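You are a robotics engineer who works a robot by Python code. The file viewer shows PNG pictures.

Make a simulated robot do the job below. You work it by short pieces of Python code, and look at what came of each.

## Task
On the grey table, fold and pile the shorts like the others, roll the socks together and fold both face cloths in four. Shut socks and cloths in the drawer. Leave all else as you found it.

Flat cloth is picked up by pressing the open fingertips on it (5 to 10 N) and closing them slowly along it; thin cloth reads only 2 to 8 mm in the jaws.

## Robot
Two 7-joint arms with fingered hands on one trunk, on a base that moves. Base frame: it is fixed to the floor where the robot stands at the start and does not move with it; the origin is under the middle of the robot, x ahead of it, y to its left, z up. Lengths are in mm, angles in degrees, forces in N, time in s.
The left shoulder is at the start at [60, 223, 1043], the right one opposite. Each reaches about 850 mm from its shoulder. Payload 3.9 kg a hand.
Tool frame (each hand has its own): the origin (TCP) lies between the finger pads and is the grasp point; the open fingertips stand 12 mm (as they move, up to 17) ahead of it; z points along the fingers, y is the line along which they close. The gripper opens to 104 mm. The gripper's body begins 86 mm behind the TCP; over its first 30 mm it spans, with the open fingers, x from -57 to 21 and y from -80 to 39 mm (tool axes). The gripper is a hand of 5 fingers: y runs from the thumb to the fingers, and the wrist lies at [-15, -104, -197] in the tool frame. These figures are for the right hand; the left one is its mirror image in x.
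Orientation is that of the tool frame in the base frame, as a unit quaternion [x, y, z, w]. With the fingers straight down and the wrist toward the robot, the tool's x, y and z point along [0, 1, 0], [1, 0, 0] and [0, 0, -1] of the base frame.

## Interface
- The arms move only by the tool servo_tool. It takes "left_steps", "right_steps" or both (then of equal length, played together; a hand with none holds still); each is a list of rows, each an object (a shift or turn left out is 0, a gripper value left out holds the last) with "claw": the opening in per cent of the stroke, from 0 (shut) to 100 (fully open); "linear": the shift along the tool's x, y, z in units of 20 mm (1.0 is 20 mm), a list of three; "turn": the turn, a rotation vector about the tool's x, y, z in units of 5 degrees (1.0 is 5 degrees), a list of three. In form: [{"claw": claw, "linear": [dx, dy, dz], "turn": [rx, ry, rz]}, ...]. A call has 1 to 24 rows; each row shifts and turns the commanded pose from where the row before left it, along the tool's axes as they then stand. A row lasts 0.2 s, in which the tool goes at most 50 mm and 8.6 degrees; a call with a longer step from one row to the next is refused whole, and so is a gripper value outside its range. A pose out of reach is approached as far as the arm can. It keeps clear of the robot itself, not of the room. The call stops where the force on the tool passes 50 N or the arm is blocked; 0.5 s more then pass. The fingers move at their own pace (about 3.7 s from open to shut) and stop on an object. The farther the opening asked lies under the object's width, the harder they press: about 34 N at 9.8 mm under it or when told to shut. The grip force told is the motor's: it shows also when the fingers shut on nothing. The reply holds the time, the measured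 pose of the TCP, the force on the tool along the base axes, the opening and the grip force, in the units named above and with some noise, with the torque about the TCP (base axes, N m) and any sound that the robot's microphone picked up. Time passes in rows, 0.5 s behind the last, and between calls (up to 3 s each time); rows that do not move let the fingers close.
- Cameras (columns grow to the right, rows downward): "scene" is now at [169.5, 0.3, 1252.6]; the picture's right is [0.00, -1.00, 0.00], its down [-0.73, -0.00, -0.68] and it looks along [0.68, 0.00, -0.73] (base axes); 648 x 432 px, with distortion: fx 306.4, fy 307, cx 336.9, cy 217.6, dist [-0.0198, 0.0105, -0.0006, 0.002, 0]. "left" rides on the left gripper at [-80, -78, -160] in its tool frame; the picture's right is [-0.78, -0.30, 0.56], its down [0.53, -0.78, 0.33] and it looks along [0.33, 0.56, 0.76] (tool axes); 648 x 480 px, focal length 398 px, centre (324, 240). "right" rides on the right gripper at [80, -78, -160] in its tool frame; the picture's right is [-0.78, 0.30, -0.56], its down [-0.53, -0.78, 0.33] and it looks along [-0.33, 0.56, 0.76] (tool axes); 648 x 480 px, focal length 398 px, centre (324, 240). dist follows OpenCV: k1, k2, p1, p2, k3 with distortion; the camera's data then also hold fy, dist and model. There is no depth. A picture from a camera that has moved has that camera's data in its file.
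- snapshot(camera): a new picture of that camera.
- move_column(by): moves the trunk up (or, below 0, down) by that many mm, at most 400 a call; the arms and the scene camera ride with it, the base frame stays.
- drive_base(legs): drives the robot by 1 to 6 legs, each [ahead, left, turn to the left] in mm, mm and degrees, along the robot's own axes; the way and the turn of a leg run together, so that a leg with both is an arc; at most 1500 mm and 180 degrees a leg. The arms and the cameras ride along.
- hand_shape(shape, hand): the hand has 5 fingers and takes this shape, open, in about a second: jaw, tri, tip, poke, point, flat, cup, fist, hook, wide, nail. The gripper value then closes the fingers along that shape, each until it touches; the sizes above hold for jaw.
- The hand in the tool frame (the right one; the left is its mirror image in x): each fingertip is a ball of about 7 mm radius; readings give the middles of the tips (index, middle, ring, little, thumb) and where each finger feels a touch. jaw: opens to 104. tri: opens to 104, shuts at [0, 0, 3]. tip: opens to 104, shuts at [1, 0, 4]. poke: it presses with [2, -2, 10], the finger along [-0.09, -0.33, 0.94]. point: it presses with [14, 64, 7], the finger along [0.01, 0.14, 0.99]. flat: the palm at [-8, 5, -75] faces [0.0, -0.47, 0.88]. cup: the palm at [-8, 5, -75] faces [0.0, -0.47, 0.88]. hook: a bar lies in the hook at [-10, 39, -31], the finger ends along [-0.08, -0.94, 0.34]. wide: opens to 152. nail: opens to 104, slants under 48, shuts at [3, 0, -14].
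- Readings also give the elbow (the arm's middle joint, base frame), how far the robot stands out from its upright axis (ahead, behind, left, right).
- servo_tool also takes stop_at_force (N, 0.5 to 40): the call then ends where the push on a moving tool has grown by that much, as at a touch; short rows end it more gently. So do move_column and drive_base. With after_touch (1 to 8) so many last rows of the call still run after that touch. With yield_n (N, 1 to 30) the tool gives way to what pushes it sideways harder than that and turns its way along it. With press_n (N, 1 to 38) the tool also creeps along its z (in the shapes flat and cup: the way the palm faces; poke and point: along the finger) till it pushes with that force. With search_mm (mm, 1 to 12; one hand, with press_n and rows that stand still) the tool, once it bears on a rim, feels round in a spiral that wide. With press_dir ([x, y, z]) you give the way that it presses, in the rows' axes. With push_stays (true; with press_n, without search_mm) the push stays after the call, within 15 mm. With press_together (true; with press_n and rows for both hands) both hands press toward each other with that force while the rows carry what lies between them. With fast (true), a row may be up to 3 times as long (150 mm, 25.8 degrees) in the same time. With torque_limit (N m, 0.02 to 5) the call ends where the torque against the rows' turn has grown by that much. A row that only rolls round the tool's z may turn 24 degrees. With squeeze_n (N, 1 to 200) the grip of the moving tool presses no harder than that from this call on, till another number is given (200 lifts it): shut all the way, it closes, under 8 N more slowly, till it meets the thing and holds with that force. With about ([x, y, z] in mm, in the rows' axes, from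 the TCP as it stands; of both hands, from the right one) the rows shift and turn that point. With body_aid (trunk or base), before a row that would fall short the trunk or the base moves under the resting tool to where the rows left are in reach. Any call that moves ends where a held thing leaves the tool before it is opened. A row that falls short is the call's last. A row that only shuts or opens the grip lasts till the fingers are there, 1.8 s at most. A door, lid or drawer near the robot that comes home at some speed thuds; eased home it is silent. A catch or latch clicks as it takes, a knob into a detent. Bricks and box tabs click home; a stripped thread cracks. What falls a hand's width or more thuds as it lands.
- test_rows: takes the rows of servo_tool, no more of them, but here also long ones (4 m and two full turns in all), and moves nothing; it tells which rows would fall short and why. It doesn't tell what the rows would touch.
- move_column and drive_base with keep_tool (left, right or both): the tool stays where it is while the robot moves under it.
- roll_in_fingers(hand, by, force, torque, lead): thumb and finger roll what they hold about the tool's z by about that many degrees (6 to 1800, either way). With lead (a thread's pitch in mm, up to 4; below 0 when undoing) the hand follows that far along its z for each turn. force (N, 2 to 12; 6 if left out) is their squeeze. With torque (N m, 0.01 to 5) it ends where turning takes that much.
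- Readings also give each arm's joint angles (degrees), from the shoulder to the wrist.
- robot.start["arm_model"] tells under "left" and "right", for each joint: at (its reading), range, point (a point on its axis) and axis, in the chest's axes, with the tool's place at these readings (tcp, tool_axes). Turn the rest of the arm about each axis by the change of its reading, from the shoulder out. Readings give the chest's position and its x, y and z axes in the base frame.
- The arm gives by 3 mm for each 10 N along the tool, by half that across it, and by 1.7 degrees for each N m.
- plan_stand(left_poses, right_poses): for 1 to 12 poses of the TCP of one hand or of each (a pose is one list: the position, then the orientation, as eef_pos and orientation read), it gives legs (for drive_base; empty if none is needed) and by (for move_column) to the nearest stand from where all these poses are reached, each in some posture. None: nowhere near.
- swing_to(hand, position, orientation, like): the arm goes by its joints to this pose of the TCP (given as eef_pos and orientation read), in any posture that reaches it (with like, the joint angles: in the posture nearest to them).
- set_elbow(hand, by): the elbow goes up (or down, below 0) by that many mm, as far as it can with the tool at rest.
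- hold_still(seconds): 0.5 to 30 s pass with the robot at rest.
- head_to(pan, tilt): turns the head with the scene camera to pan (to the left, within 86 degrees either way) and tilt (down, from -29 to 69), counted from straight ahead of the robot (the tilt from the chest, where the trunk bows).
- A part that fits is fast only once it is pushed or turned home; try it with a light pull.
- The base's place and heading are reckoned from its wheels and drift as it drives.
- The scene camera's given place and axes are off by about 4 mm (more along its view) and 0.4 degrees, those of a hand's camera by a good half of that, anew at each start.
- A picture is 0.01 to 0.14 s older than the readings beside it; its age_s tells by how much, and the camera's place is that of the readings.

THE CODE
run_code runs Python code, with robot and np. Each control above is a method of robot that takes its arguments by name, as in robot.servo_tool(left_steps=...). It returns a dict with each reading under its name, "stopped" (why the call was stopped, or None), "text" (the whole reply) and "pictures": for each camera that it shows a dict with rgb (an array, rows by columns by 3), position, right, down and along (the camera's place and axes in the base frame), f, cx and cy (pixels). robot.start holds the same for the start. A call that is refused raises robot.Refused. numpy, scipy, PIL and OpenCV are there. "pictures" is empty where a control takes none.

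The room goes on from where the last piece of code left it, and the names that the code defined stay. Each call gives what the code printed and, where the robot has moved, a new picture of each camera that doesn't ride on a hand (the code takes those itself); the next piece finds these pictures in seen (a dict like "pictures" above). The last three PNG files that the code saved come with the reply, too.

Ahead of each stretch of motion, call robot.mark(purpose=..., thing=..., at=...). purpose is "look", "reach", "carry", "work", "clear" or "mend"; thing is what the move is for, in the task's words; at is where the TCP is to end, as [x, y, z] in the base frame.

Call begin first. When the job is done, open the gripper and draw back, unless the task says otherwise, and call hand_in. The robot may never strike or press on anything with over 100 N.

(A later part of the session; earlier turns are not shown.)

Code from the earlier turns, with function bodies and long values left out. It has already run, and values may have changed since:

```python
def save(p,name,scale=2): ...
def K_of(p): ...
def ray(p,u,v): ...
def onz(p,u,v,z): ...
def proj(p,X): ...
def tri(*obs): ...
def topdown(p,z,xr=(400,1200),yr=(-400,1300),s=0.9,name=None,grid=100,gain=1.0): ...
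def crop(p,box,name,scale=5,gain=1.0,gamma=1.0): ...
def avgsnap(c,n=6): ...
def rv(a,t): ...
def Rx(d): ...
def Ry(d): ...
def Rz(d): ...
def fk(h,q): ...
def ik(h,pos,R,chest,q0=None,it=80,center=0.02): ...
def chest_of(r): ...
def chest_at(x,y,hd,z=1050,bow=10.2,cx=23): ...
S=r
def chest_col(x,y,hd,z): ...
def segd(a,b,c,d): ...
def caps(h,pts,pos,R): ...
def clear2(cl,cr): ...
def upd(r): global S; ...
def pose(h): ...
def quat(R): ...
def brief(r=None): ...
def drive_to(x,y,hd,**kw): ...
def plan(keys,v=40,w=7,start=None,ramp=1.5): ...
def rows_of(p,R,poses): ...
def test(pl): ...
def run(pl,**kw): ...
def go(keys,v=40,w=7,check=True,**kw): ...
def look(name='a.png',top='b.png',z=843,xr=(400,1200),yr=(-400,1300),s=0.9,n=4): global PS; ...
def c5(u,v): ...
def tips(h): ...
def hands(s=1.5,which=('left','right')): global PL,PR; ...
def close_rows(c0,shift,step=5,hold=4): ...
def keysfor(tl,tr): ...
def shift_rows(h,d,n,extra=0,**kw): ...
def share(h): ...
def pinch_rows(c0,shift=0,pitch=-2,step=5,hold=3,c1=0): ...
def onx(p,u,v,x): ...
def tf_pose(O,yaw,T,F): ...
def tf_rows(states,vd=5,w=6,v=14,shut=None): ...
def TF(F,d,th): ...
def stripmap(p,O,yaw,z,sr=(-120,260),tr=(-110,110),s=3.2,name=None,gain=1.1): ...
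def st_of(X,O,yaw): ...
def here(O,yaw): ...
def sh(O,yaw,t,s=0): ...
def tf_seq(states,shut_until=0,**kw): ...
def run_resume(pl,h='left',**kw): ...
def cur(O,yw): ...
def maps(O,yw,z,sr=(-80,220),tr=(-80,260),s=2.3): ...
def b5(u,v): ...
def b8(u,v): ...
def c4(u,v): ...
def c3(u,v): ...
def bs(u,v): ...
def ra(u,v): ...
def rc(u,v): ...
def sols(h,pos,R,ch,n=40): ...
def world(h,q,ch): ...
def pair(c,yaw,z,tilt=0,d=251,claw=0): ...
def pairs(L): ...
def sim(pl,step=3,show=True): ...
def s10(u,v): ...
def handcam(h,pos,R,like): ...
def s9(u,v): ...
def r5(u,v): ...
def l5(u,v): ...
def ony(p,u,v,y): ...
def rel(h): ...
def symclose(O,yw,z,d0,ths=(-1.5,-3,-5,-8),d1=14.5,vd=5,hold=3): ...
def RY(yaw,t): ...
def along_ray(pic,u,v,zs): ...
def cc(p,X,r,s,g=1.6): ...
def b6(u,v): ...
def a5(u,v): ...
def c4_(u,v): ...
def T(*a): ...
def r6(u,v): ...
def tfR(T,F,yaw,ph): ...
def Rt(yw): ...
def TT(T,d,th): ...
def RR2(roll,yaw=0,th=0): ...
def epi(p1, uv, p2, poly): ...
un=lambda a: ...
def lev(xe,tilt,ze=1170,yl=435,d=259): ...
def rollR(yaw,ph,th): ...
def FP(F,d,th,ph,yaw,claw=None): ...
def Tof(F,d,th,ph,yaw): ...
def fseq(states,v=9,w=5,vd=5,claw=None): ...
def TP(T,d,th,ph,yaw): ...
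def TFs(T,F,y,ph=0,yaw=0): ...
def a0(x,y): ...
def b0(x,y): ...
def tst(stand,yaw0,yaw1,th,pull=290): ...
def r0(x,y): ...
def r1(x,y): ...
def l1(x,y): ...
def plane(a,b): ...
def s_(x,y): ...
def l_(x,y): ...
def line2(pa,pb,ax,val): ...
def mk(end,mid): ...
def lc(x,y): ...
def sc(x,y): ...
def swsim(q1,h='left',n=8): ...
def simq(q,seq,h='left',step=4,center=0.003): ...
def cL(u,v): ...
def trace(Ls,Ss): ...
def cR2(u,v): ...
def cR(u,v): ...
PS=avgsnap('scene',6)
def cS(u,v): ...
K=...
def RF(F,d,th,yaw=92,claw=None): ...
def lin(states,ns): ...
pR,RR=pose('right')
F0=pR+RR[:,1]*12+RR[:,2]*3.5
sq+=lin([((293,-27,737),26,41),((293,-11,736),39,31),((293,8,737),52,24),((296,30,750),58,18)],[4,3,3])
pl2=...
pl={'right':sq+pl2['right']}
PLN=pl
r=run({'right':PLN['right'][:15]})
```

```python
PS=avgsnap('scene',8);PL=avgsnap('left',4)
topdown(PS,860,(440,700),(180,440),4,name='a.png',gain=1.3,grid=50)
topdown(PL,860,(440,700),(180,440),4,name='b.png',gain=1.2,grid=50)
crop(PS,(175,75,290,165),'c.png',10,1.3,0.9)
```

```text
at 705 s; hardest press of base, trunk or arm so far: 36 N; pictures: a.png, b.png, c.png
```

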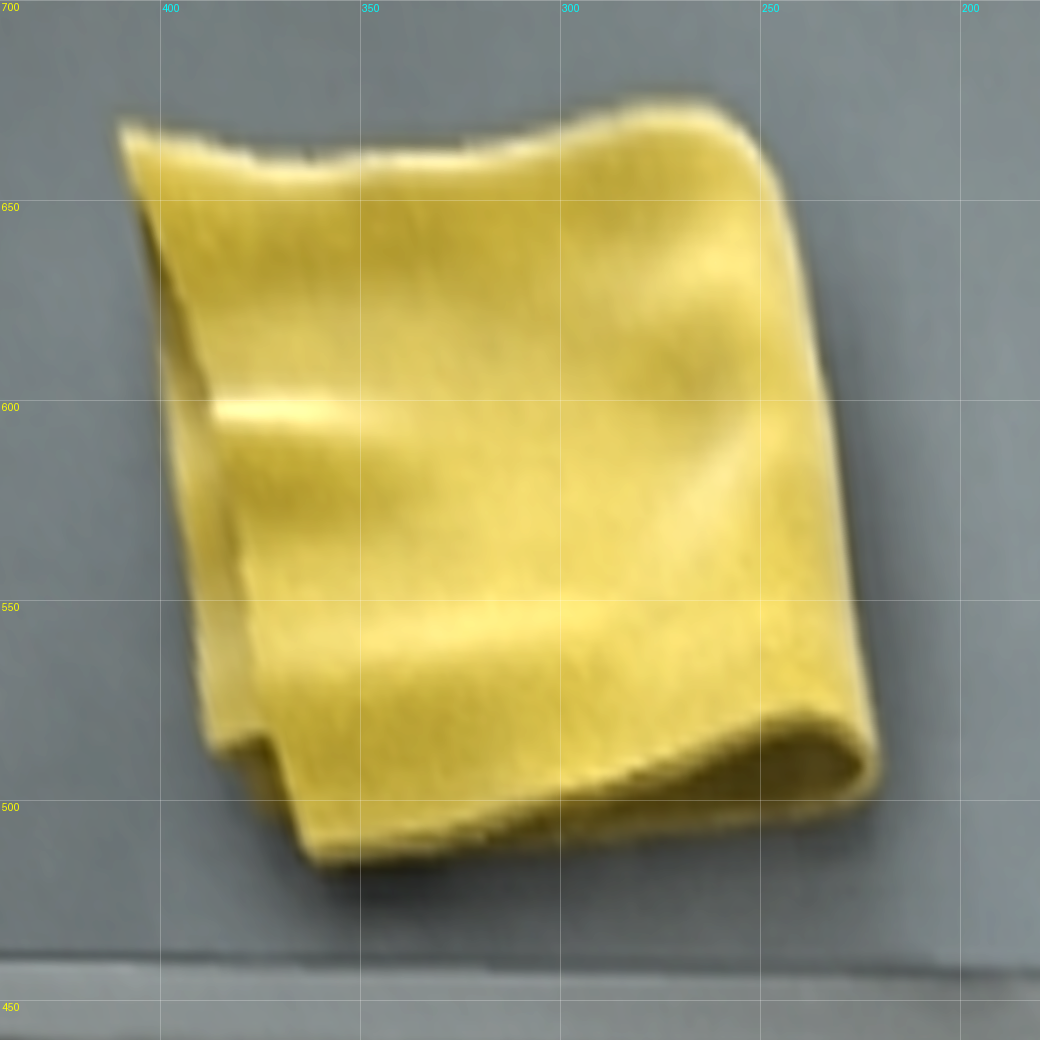

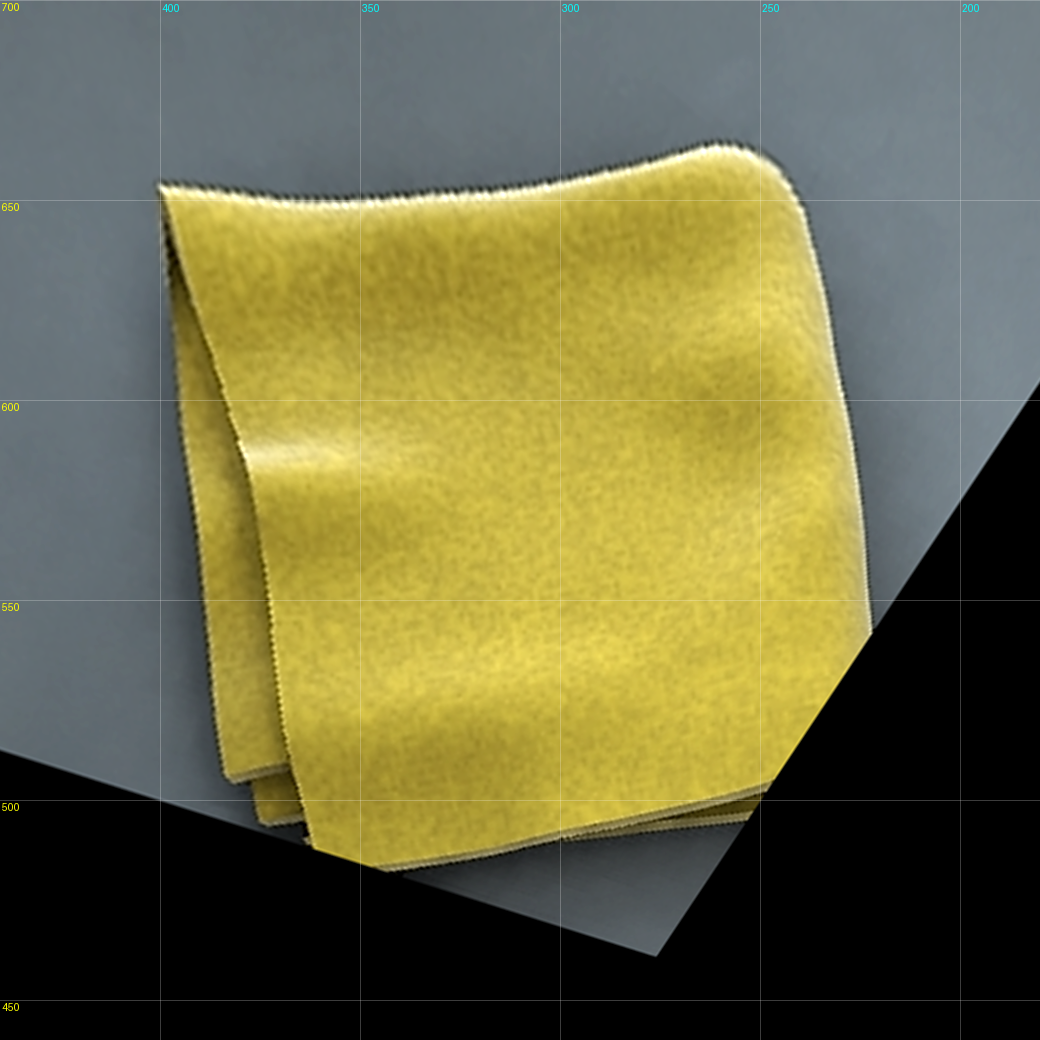

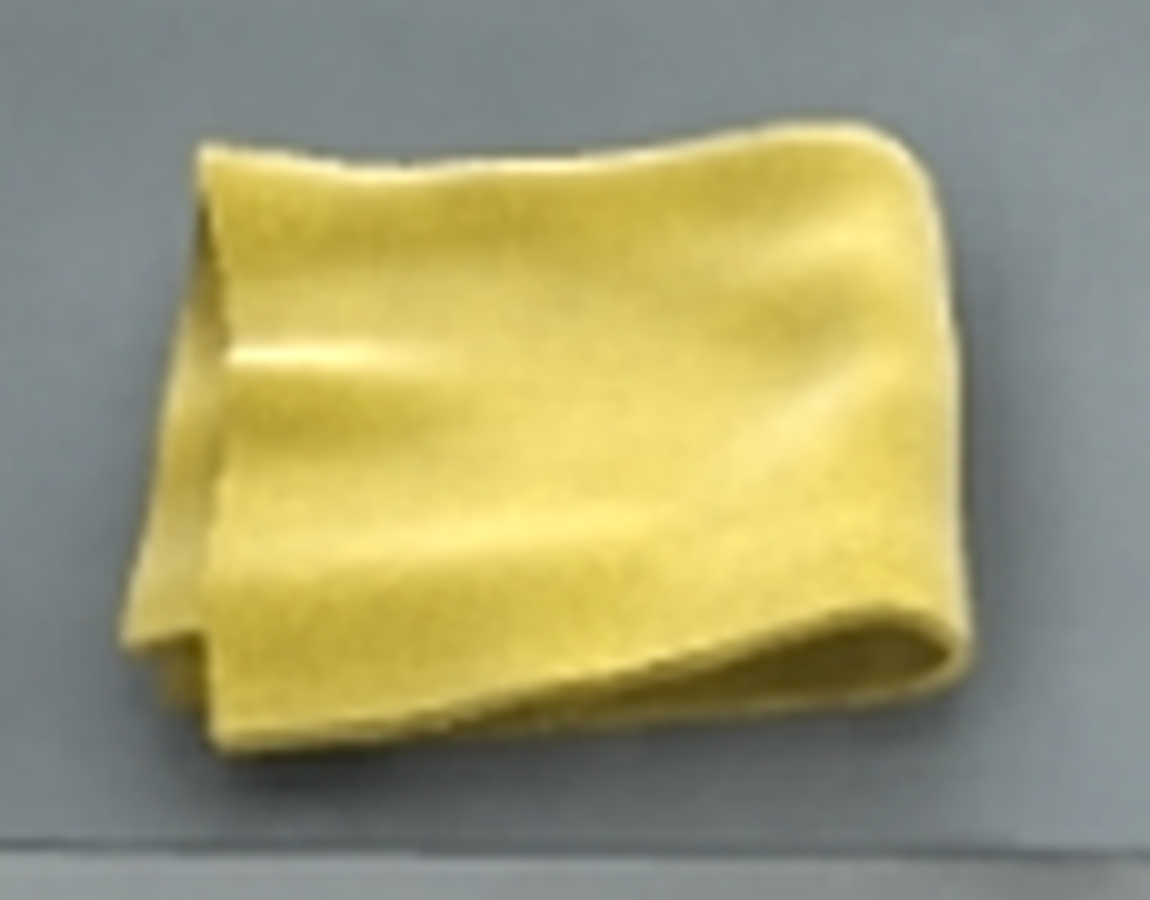

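```python
print(S['left_fingertips'],S['right_fingertips'])
for u in (200,240,280): 
    col=PS['rgb'][150:172,u].astype(float).mean(1);g=np.diff(col);k=g.argmax();print(u,150+k+0.5,onz(PS,u,150+k+0.5,853).round(1))
pre=FP(*TFs((443,840),(550,890),316,0,6)); print(pre[0].round(),pre[2])
PA=plan({'left':[((484,330,980),RY(3,-25),100),(pre[0],pre[1],100)]},[26,16],6,ramp=2)
drag=fseq([TFs((443,840),(550,890),316,0,6),TFs((443,822),(550,872),316,0,6),TFs((363,822),(470,872),338,0,0)],v=12)
cl=fseq([TFs((363,822),(470,872),338),TFs((400,815),(470,877),338),TFs((438,820),(470,877),338),TFs((448,836),(470,877),338),TFs((452,856),(470,876),338)],v=9,w=4,vd=5)
up=plan({'left':[((478,338,915),RY(0,-36),0),((505,335,970),RY(-2,-20),0),((490,300,1020),RY(-18,-8),0),((400,200,1020),RY(-60,0),0),((320,130,930),RY(-88,10),0),((314,125,845),RY(-90,30),0),((314,95,785),RY(-90,38),0),((314,65,745),RY(-90,42),0)]},20,6,start={'left':cl[-1][:2]})
allp={'left':PA['left']+drag+cl+up['left']}
print(len(PA['left']),len(drag),len(cl),len(up['left']),test(allp))
q=simq(S['left_joint angles'],allp['left'],'left',4)
```

```text
[[-6.0, 26.7, 3.9], [11.6, 26.8, 3.7], [26.5, 28.3, 0.3], [43.2, 29.8, -12.3], [-0.1, -28.1, 3.6]] [[5.4, 29.5, 3.9], [-11.7, 28.8, 4.1], [-26.2, 28.9, 0.0], [-41.8, 31.0, -12.2], [-1.0, -29.3, 3.2]]
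200 160.5 [463.  352.8 853. ]
240 160.5 [462.5 276.4 853. ]
280 161.5 [459.5 200.3 853. ]
[495. 310. 868.] 99.62104297763607
14 10 19 36 {'left hand would fall short': 'row 24 (row 24: the arm would meet the other arm; short by 40.0 mm and 3.0 degrees; the last pose is in reach with the trunk moved by -150.0 mm; with body_aid the robot looks for a place from which the rows are in reach)'}
   0 [480, 349, 1084] e0 [94, 63, -62, 123, 50, -78, 57] elb [154, 602, 1096] wr [300, 365, 1215]
   4 [483, 332, 992] e0 [84, 62, -69, 127, 35, -76, 68] elb [158, 597, 1064] wr [305, 339, 1126]
   8 [488, 321, 928] e0 [76, 59, -73, 126, 22, -75, 75] elb [166, 588, 1036] wr [309, 323, 1062]
   12 [495, 311, 872] e0 [70, 55, -76, 122, 12, -74, 80] elb [173, 575, 1006] wr [316, 308, 1006]
   16 [485, 314, 850] e0 [66, 56, -76, 123, 9, -72, 81] elb [163, 579, 996] wr [306, 312, 985]
   20 [445, 328, 850] e0 [62, 64, -75, 131, 7, -69, 82] elb [126, 603, 1007] wr [266, 336, 985]
   24 [419, 338, 849] e0 [56, 70, -75, 136, -1, -65, 85] elb [93, 619, 1014] wr [233, 353, 973]
   28 [433, 338, 849] e0 [47, 68, -74, 133, -26, -64, 96] elb [85, 615, 992] wr [224, 353, 927]
   32 [445, 338, 849] e0 [39, 65, -73, 126, -48, -65, 106] elb [81, 606, 965] wr [224, 353, 879]
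   36 [453, 338, 854] e0 [36, 62, -70, 122, -59, -65, 111] elb [78, 599, 949] wr [230, 353, 857]
   40 [457, 338, 863] e0 [37, 64, -67, 126, -46, -62, 103] elb [79, 604, 959] wr [235, 353, 891]
   44 [468, 338, 892] e0 [48, 66, -62, 131, -14, -61, 86] elb [97, 609, 986] wr [259, 353, 970]
   48 [504, 336, 962] e0 [72, 60, -59, 121, 35, -70, 58] elb [158, 592, 1029] wr [332, 356, 1104]
   52 [490, 300, 1020] e0 [87, 53, -58, 109, 67, -78, 35] elb [199, 569, 1071] wr [370, 355, 1201]
   56 [446, 246, 1020] e0 [90, 50, -59, 110, 81, -77, 18] elb [213, 557, 1077] wr [366, 331, 1210]
   60 [392, 192, 1019] e0 [92, 44, -61, 111, 93, -80, 5] elb [237, 533, 1085] wr [358, 289, 1218]
   64 [343, 149, 978] e0 [92, 38, -66, 116, 95, -79, 1] elb [257, 506, 1079] wr [336, 233, 1185]
   68 [317, 128, 909] e0 [90, 31, -76, 115, 91, -80, -5] elb [279, 469, 1066] wr [331, 177, 1127]
   72 [314, 122, 832] e0 [90, 20, -90, 108, 84, -84, -1] elb [302, 409, 1059] wr [329, 107, 1055]
   76 [314, 81, 765] e0 [87, 6, -99, 95, 79, -84, 0] elb [311, 333, 1034] wr [329, 35, 984]
   78 [314, 65, 745] e0 [85, 2, -101, 89, 78, -84, 0] elb [309, 307, 1023] wr [329, 11, 962]
at 705 s; hardest press of base, trunk or arm so far: 36 N; pictures: scene
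```

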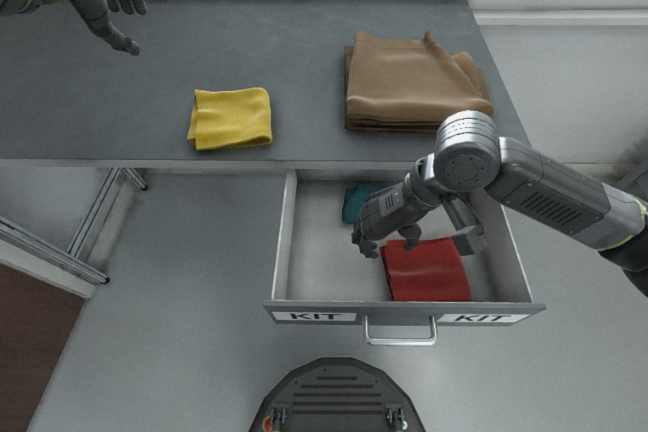

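```python
PRt=plan({'right':[((318,-95,888),RY(88,0),41),((340,-240,915),RY(80,-10),41)]},23,6,ramp=2)
n=max(len(PA['left']),len(PRt['right']));print(len(PA['left']),len(PRt['right']))
pl={'left':PA['left']+[PA['left'][-1]]*(n-len(PA['left'])),'right':PRt['right']+[PRt['right'][-1]]*(n-len(PRt['right']))}
t=test(pl);print(t)
if not isinstance(t,dict):
    robot.mark(purpose='reach',thing='yellow face cloth',at=pre[0].round().tolist())
    r=run(pl);brief(r);print(tips('left'))
    look('a.png',None);hands(1.5,('left',))
```

```text
14 14
every row is in reach
t 708.6 stopped: None base [-53.3, 92.3, -0.2] chest [-50.8, 94.0, 1097.5]
  left [494.1, 311.3, 868.3] F [-1.0, -0.5, 1.2] open 97.9 grip 0.1 q [70, 55, -76, 123, 12, -75, 80] elb [174.0, 575.0, 1006.0]
  right [339.1, -240.2, 914.3] F [0.0, 0.1, -0.1] open 42.5 grip 0.1 q [47, 82, -35, 104, 127, -74, -66] elb [36.0, -451.0, 1059.0]
   left joints allow a turn about the tool's z of : [250.0, -50.0]
   right joints allow a turn about the tool's z of : [200.0, -130.0]
   hardest press of base, trunk or arm so far : 36 N
   stops so far : 1
[[548.8 311.4 889.6]
 [548.  327.7 889.5]
 [545.3 345.3 893.6]
 [533.  359.9 910.4]
 [442.3 305.2 841.9]]
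at 713 s; hardest press of base, trunk or arm so far: 36 N; pictures: scene, a.png, c.png
```

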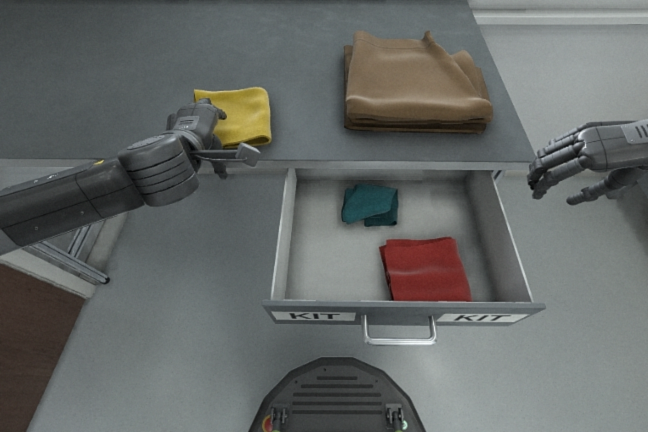

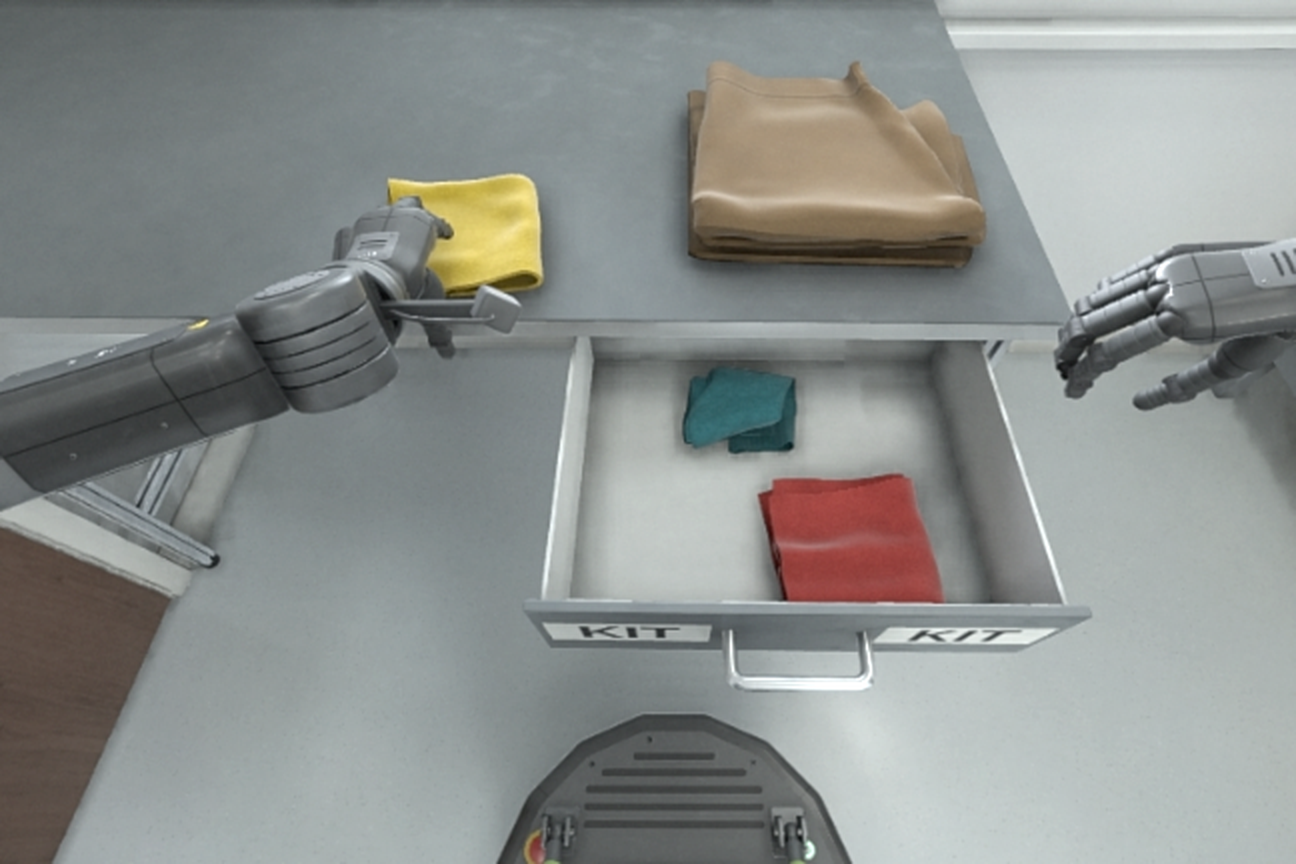

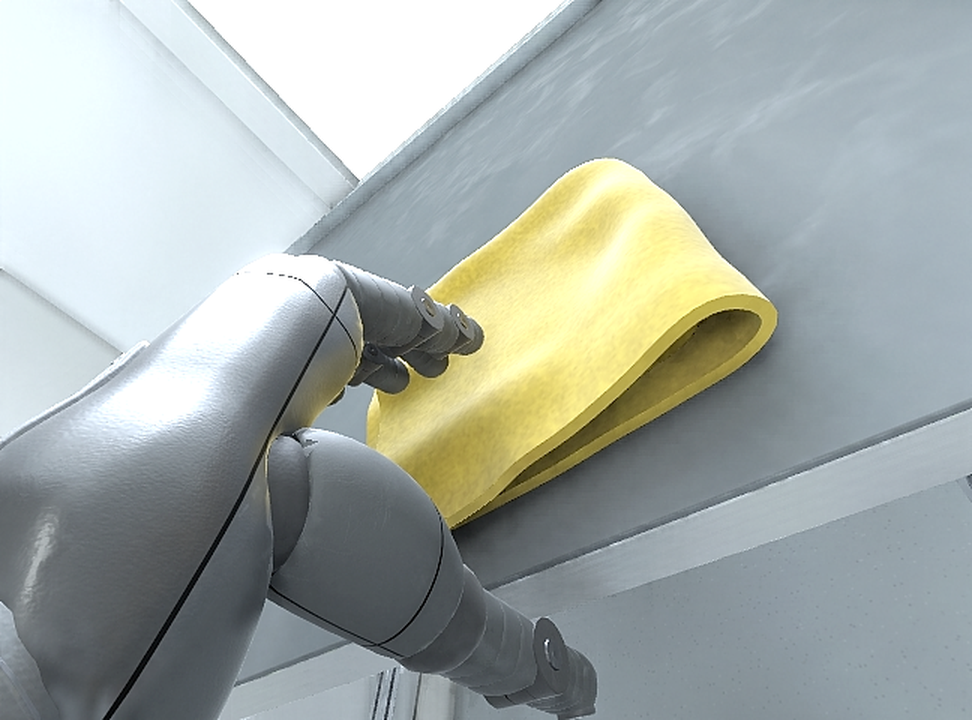

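```python
PL=avgsnap('left',8);print(PL['position'])
crop(PL,(290,180,530,370),'a.png',6,1.5,0.7)
for a in [(480,515),(560,470),(640,420),(720,372),(760,335),(700,325),(690,335),(660,372),(600,415),(545,455)]: print(a,onz(PL,a[0]/1.5,a[1]/1.5,857).round())
for a in [(500,587),(700,513),(960,410)]: print('edge',onz(PL,a[0]/1.5,a[1]/1.5,853).round(1))
```

```text
[365.5 215.9 980.3]
(480, 515) [490. 328. 857.]
(560, 470) [493. 295. 857.]
(640, 420) [498. 265. 857.]
(720, 372) [501. 239. 857.]
(760, 335) [508. 225. 857.]
(700, 325) [525. 239. 857.]
(690, 335) [523. 243. 857.]
(660, 372) [513. 256. 857.]
(600, 415) [508. 278. 857.]
(545, 455) [503. 301. 857.]
edge [463.5 321.3 853. ]
edge [462.1 256.7 853. ]
edge [462.5 197.3 853. ]
at 719 s; hardest press of base, trunk or arm so far: 36 N; pictures: a.png
```

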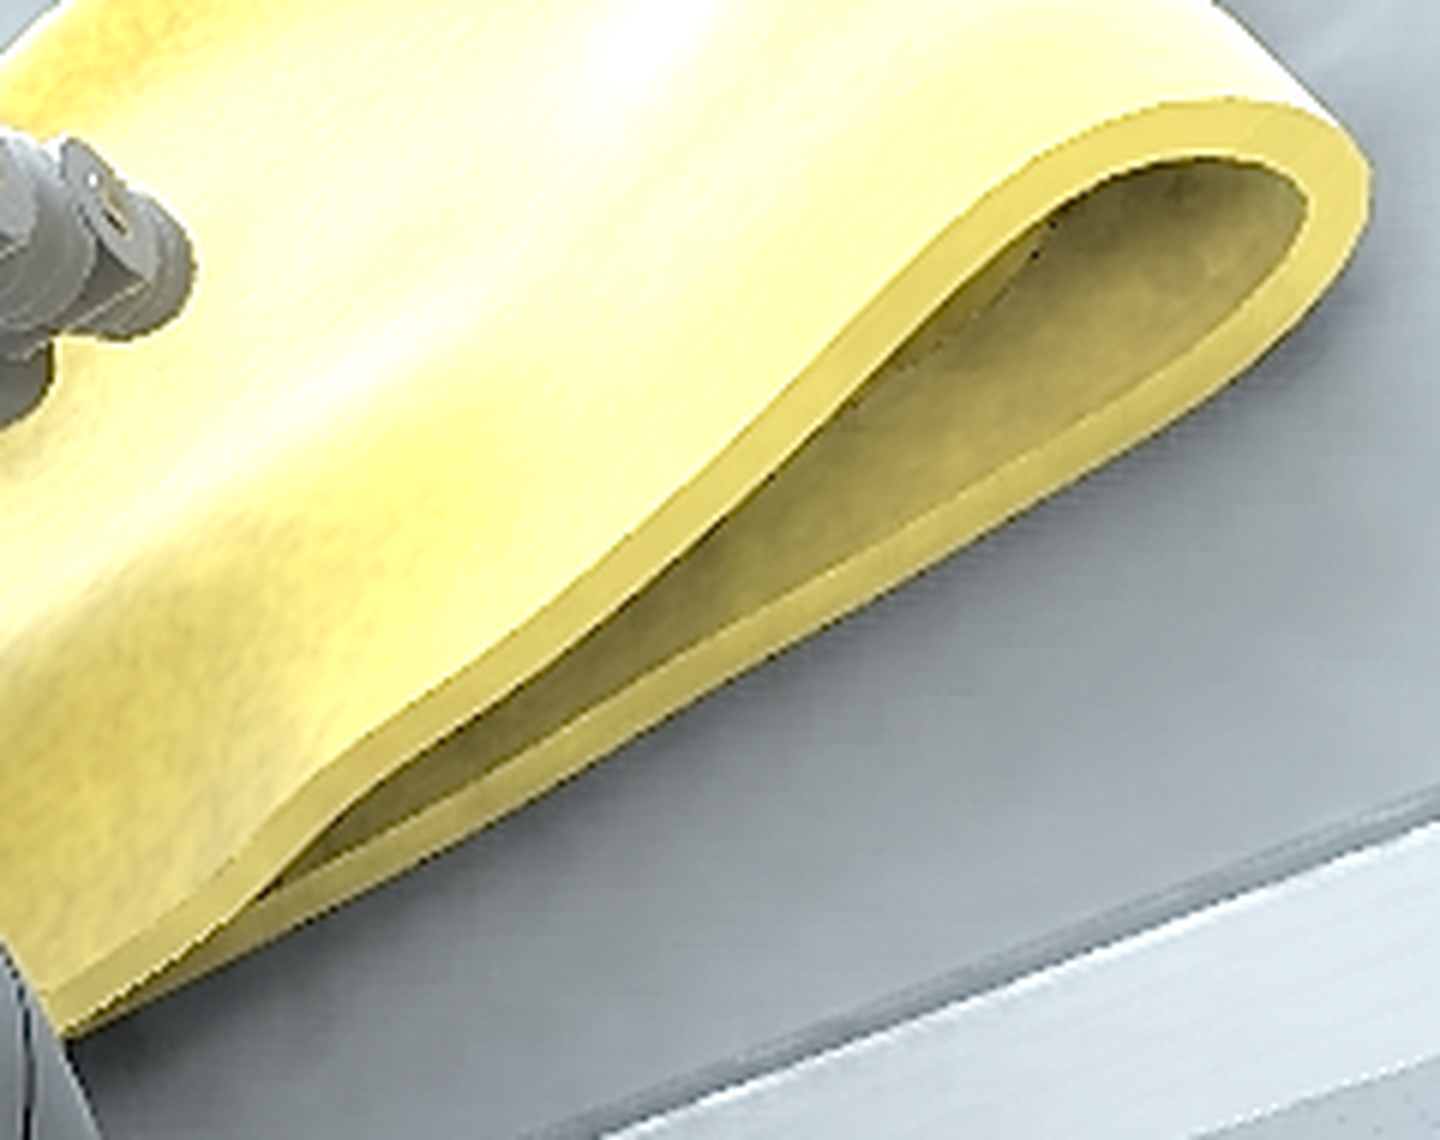

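```python
p0,R0=pose('left')
Fo=R0.T@(tips('left')[:2].mean(0)-p0);F0=p0+R0@Fo;print(F0)
th0=-25
a=[(p0+[1,0,-6],R0,100),(p0+[2,0,-11],R0,100)]+[(p0+[2,0,-12],R0,100)]*5
R1=Rz(-6)@R0;F1=np.array([471.5,343,F0[2]-12]);p1=F1-R1@Fo
dr=plan({'left':[(p1,R1,100)]},10,3,start={'left':a[-1][:2]},ramp=2)['left']
pl={'left':a+dr};t=test(pl);print(t,len(pl['left']),p1.round())
if not isinstance(t,dict):
    robot.mark(purpose='work',thing='yellow face cloth: slide to the table edge',at=p1.round().tolist())
    r=run(pl,press_n=4,press_dir=(R0.T@[0,0,-1.]).round(3).tolist());brief(r);print(tips('left'))
    look('a.png',None,n=2);hands(1.5,('left',))
```

```text
[548.4  319.55 889.55]
every row is in reach 18 [417. 340. 856.]
t 725.4 stopped: None base [-53.3, 92.3, -0.2] chest [-51.4, 94.1, 1097.5]
  left [416.6, 340.1, 852.5] F [-0.4, -0.2, 3.7] open 98.6 grip 0.1 q [61, 71, -77, 136, 6, -66, 83] elb [98.0, 620.0, 1024.0]
  right [339.1, -240.0, 914.6] F [-0.2, -0.2, 0.0] open 42.5 grip 0.1 q [47, 82, -35, 103, 127, -74, -66] elb [36.0, -451.0, 1059.0]
   left joints allow a turn about the tool's z of : [40.0, -90.0]
   hardest press of base, trunk or arm so far : 36 N
   stops so far : 1
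[[472.1 334.  875. ]
 [471.8 350.8 874. ]
 [470.9 368.5 878.2]
 [460.1 384.3 894.9]
 [364.6 339.5 825.9]]
at 729 s; hardest press of base, trunk or arm so far: 36 N; pictures: scene, a.png, c.png
```

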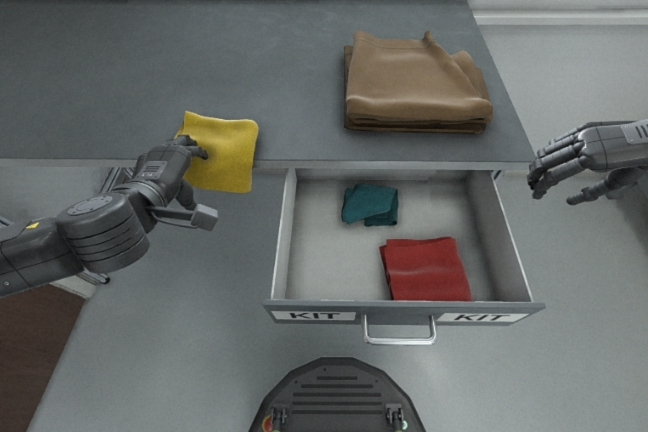

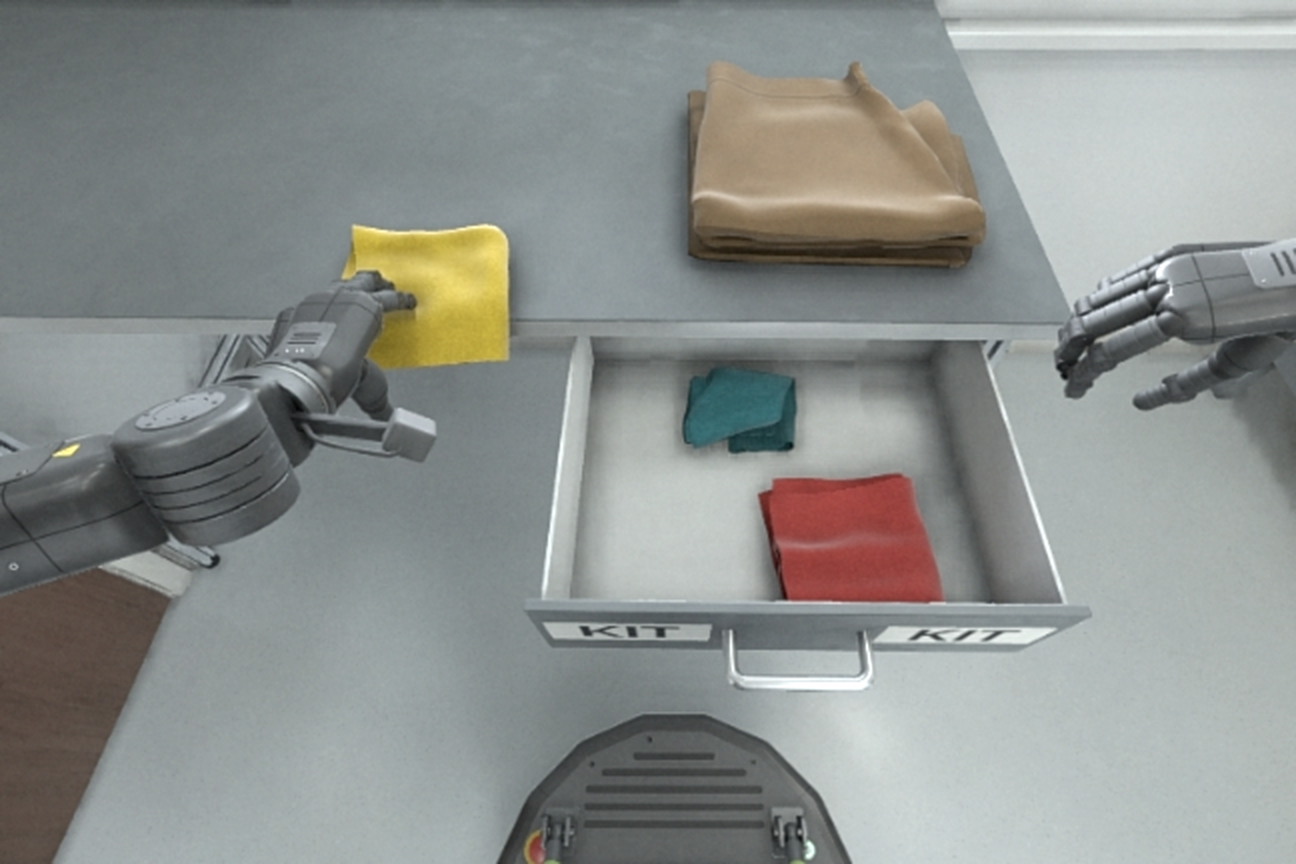

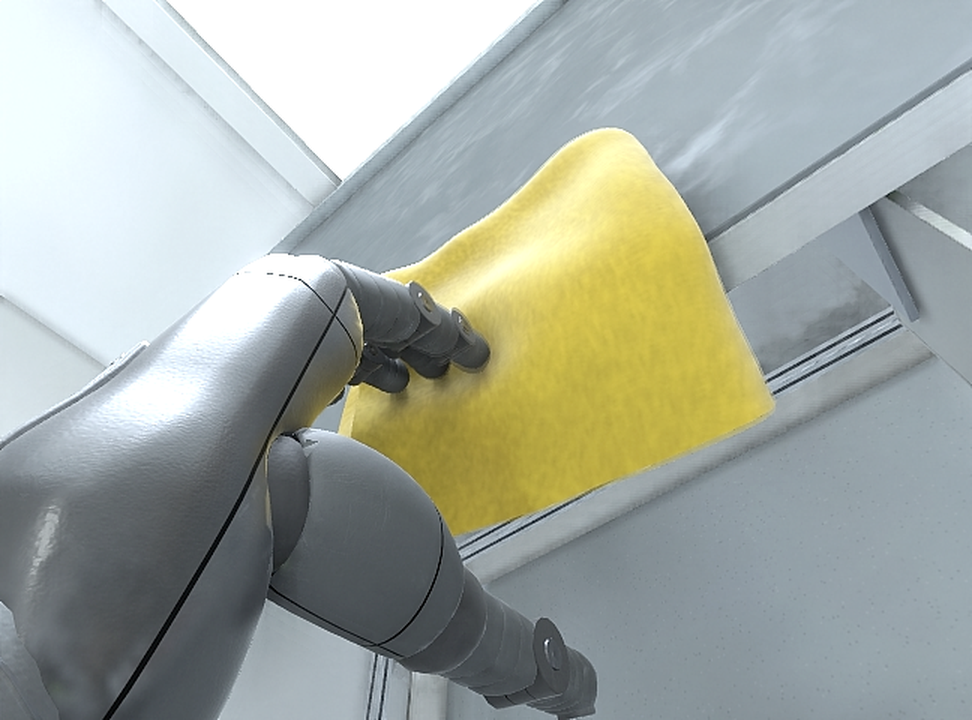

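```python
print(tri((PS,507/2,359/2),(PL,772/1.5,409/1.5)))
poly=[(508/2,360/2),(450/2,364/2),(385/2,368/2),(365/2,369/2)]
for a in [(740,430),(680,457),(600,487),(520,515),(458,535)]:
    print(a,epi(PL,(a[0]/1.5,a[1]/1.5),PS,poly),[onx(PL,a[0]/1.5,a[1]/1.5,x).round().tolist() for x in (435,445,455)])
print(PL['position'])
```

```text
(array([468.8, 265.8, 774.7]), [8.0, 8.0])
(740, 430) (array([515.1, 283.8, 712.7]), np.float64(4.33)) [[435.0, 275.0, 798.0], [445.0, 276.0, 787.0], [455.0, 277.0, 776.0]]
(680, 457) (array([556.2, 328.2, 673.1]), np.float64(0.0)) [[435.0, 298.0, 800.0], [445.0, 300.0, 790.0], [455.0, 303.0, 779.0]]
(600, 487) (array([491.6, 353.9, 749. ]), np.float64(0.0)) [[435.0, 329.0, 806.0], [445.0, 333.0, 796.0], [455.0, 338.0, 786.0]]
(520, 515) (array([447.2, 369. , 801.8]), np.float64(0.0)) [[435.0, 361.0, 814.0], [445.0, 368.0, 804.0], [455.0, 374.0, 794.0]]
(458, 535) (array([421.3, 375.9, 833. ]), np.float64(0.01)) [[435.0, 387.0, 820.0], [445.0, 395.0, 811.0], [455.0, 403.0, 802.0]]
[277.6 258.8 964.7]
at 729 s; hardest press of base, trunk or arm so far: 36 N; pictures: none, as the robot has not moved
```

```python
PR=avgsnap('right',3);print(PR['position'],proj(PR,[[463,250,853],[430,270,810],[472,334,875]]))
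u,v=proj(PR,[450,280,840])[0];u=int(u);v=int(v);box=(u-70,max(0,v-55),u+70,max(0,v-55)+110);print(box)
crop(PR,box,'a.png',9,1.0,1.0)
```

```text
[ 240.3 -329.  1058.1] [[381.17822085  55.82877062]
 [345.63285482  57.31194948]
 [393.30757312  21.83944138]]
(298, 0, 438, 110)
at 732 s; hardest press of base, trunk or arm so far: 36 N; pictures: a.png
```

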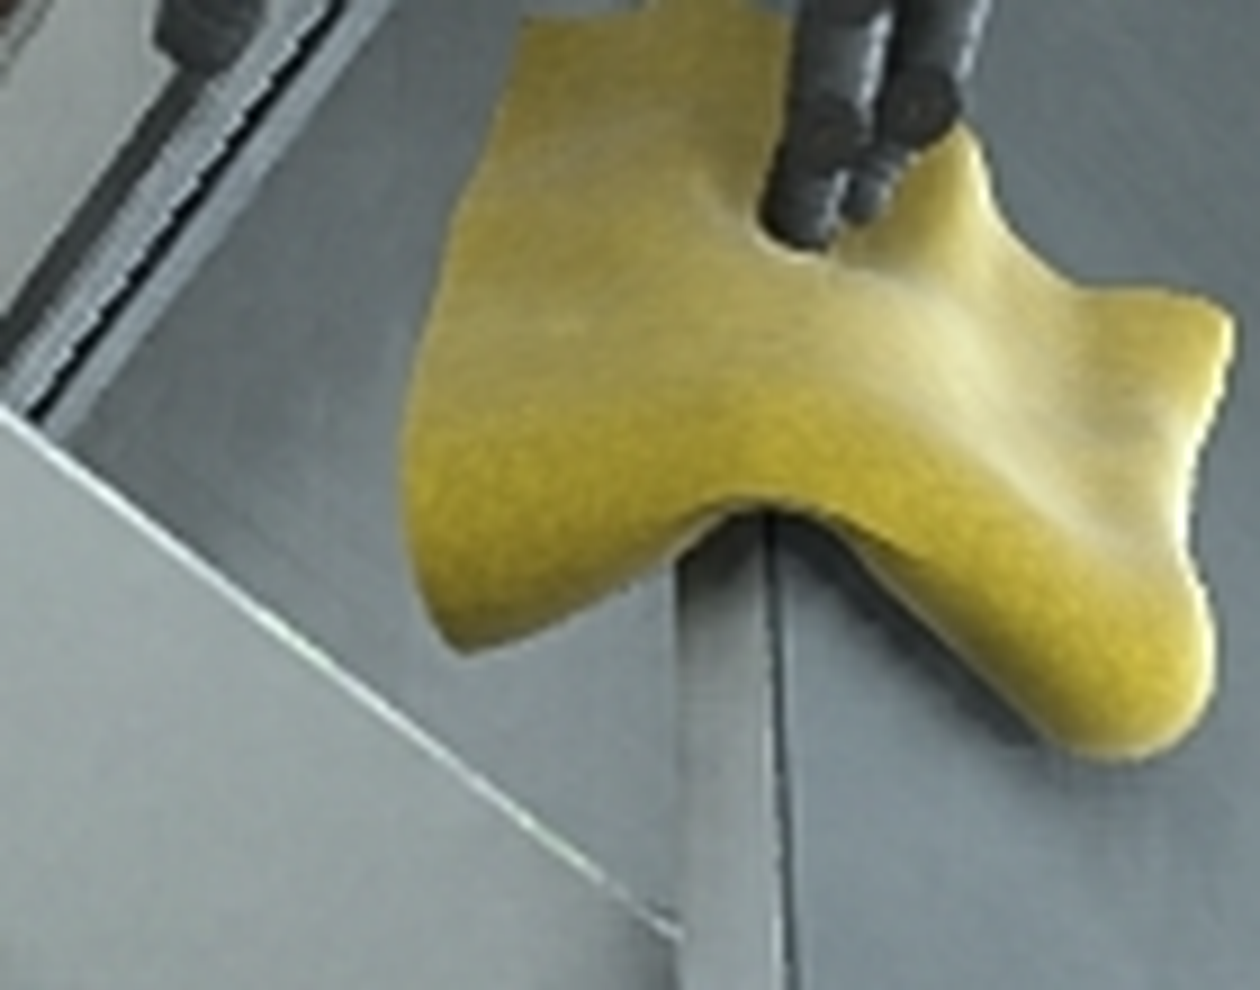

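```python
polyR=[(298+u/9-.45,v/9-.45) for u,v in [(465,655),(420,590),(402,500),(405,420),(425,330),(455,215),(490,120),(525,20)]]
for a in [(772,412),(740,430),(680,457),(600,487),(560,500),(520,515),(458,535)]:
    print(a,epi(PL,(a[0]/1.5,a[1]/1.5),PR,polyR))
print('L1 corner',tri((PR,)+polyR[-1],(PS,365/2,369/2)))
print(proj(PR,tips('left')[[0,4]]), (298+800/9,215/9),(298+195/9,45/9))
```

```text
(772, 412) (array([421.5, 262.8, 812.3]), np.float64(0.04))
(740, 430) (array([422.5, 274. , 811. ]), np.float64(0.0))
(680, 457) (array([419.8, 294.2, 815.8]), np.float64(0.01))
(600, 487) (array([420. , 322.1, 821.2]), np.float64(0.01))
(560, 500) (array([419.6, 336. , 825.3]), np.float64(0.01))
(520, 515) (array([421.2, 352.1, 826.8]), np.float64(0.01))
(458, 535) (array([423.6, 377.8, 830.9]), np.float64(0.0))
L1 corner (array([414.8, 376. , 846. ]), [3.1, 3.1])
[[393.35281367  21.88081791]
 [320.67221826   0.7254577 ]] (386.8888888888889, 23.88888888888889) (319.6666666666667, 5.0)
at 732 s; hardest press of base, trunk or arm so far: 36 N; pictures: none, as the robot has not moved
```

```python
tp=tips('left');y0=pose('left')[0][1]
st=[TFs((364.6,825.9),(472,874.5),y0),TFs((390,805),(472,876),y0+1),TFs((422,795),(474,877),y0+2),TFs((455,796),(476,877),y0+2),TFs((454,815),(475,877),y0+2),TFs((449.5,836),(472,877),y0+2),TFs((451,855),(469,877),y0+2)]
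for s in st: print(np.round(s[1:3]))
sqa=fseq(st[:4],v=10,w=4.5,vd=5);sqb=fseq(st[3:],v=9,w=4,vd=4.5)
print(len(sqa),len(sqb),test({'left':sqa+sqb}),test({'left':sqa}))
q=simq(S['left_joint angles'],sqa+sqb,'left',2)
for s in sqa[-1:]+sqb[::4]: print('cam',(s[0]+s[1]@[-80,-78,-160]).round())
```

```text
[118. -24.]
[108. -41.]
[ 97. -58.]
[ 84. -75.]
[ 65. -71.]
[ 47. -61.]
[ 28. -51.]
12 12 every row is in reach every row is in reach
   0 [420, 340, 850] e0 [59, 71, -77, 136, -1, -64, 86] elb [92, 619, 1020] wr [234, 355, 974]
   2 [426, 341, 845] e0 [52, 70, -77, 134, -18, -64, 94] elb [85, 618, 1006] wr [224, 356, 941]
   4 [433, 341, 841] e0 [46, 68, -77, 131, -34, -64, 101] elb [82, 613, 989] wr [219, 356, 907]
   6 [441, 342, 839] e0 [41, 66, -76, 126, -49, -65, 109] elb [80, 607, 971] wr [220, 357, 872]
   8 [449, 342, 837] e0 [37, 62, -75, 119, -63, -67, 116] elb [80, 597, 951] wr [226, 357, 837]
   10 [458, 342, 837] e0 [34, 58, -74, 112, -75, -70, 123] elb [83, 585, 930] wr [237, 357, 802]
   12 [462, 342, 840] e0 [33, 57, -73, 109, -79, -71, 125] elb [83, 579, 921] wr [244, 357, 792]
   14 [461, 342, 845] e0 [33, 58, -71, 112, -76, -69, 123] elb [79, 583, 925] wr [242, 357, 805]
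   16 [460, 342, 850] e0 [32, 59, -69, 116, -71, -66, 119] elb [75, 589, 932] wr [238, 357, 824]
   18 [458, 342, 855] e0 [32, 61, -67, 120, -63, -64, 113] elb [72, 595, 942] wr [235, 357, 849]
   20 [457, 342, 861] e0 [33, 63, -65, 124, -53, -61, 107] elb [71, 601, 952] wr [234, 357, 874]
   22 [457, 342, 866] e0 [35, 65, -63, 127, -43, -60, 101] elb [73, 605, 962] wr [236, 357, 900]
   23 [457, 342, 868] e0 [37, 65, -62, 128, -37, -60, 98] elb [75, 606, 966] wr [238, 357, 912]
cam [288. 262. 802.]
cam [287. 262. 808.]
cam [283. 262. 835.]
cam [280. 262. 878.]
at 735 s; hardest press of base, trunk or arm so far: 36 N; pictures: scene
```

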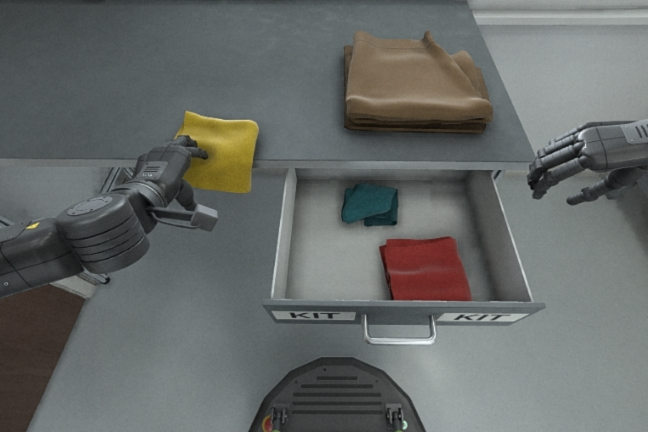

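```python
robot.mark(purpose='reach',thing='yellow face cloth',at=sqb[-1][0].round().tolist())
r=run({'left':sqa});brief(r);print(tips('left'))
hands(1.5,('left',));PR=avgsnap('right',1);crop(PR,(298,0,438,110),'a.png',8,1.0,1.0)
```

```text
t 738.1 stopped: None base [-53.3, 92.3, -0.2] chest [-51.8, 94.2, 1098.3]
  left [462.1, 341.6, 837.1] F [-0.9, 1.8, 4.7] open 65.2 grip 0.0 q [39, 57, -81, 108, -79, -75, 127] elb [99.0, 581.0, 932.0]
  right [339.0, -239.9, 914.7] F [-0.3, -0.1, 0.2] open 42.5 grip 0.0 q [47, 82, -35, 103, 127, -74, -66] elb [36.0, -451.0, 1059.0]
   left joints allow a turn about the tool's z of : [90.0, -190.0]
   hardest press of base, trunk or arm so far : 36 N
   stops so far : 1
[[475.7 335.3 874.5]
 [477.1 352.1 877. ]
 [472.7 368.1 874.7]
 [461.  383.  878.7]
 [456.1 341.2 800.5]]
at 738 s; hardest press of base, trunk or arm so far: 36 N; pictures: scene, c.png, a.png
```

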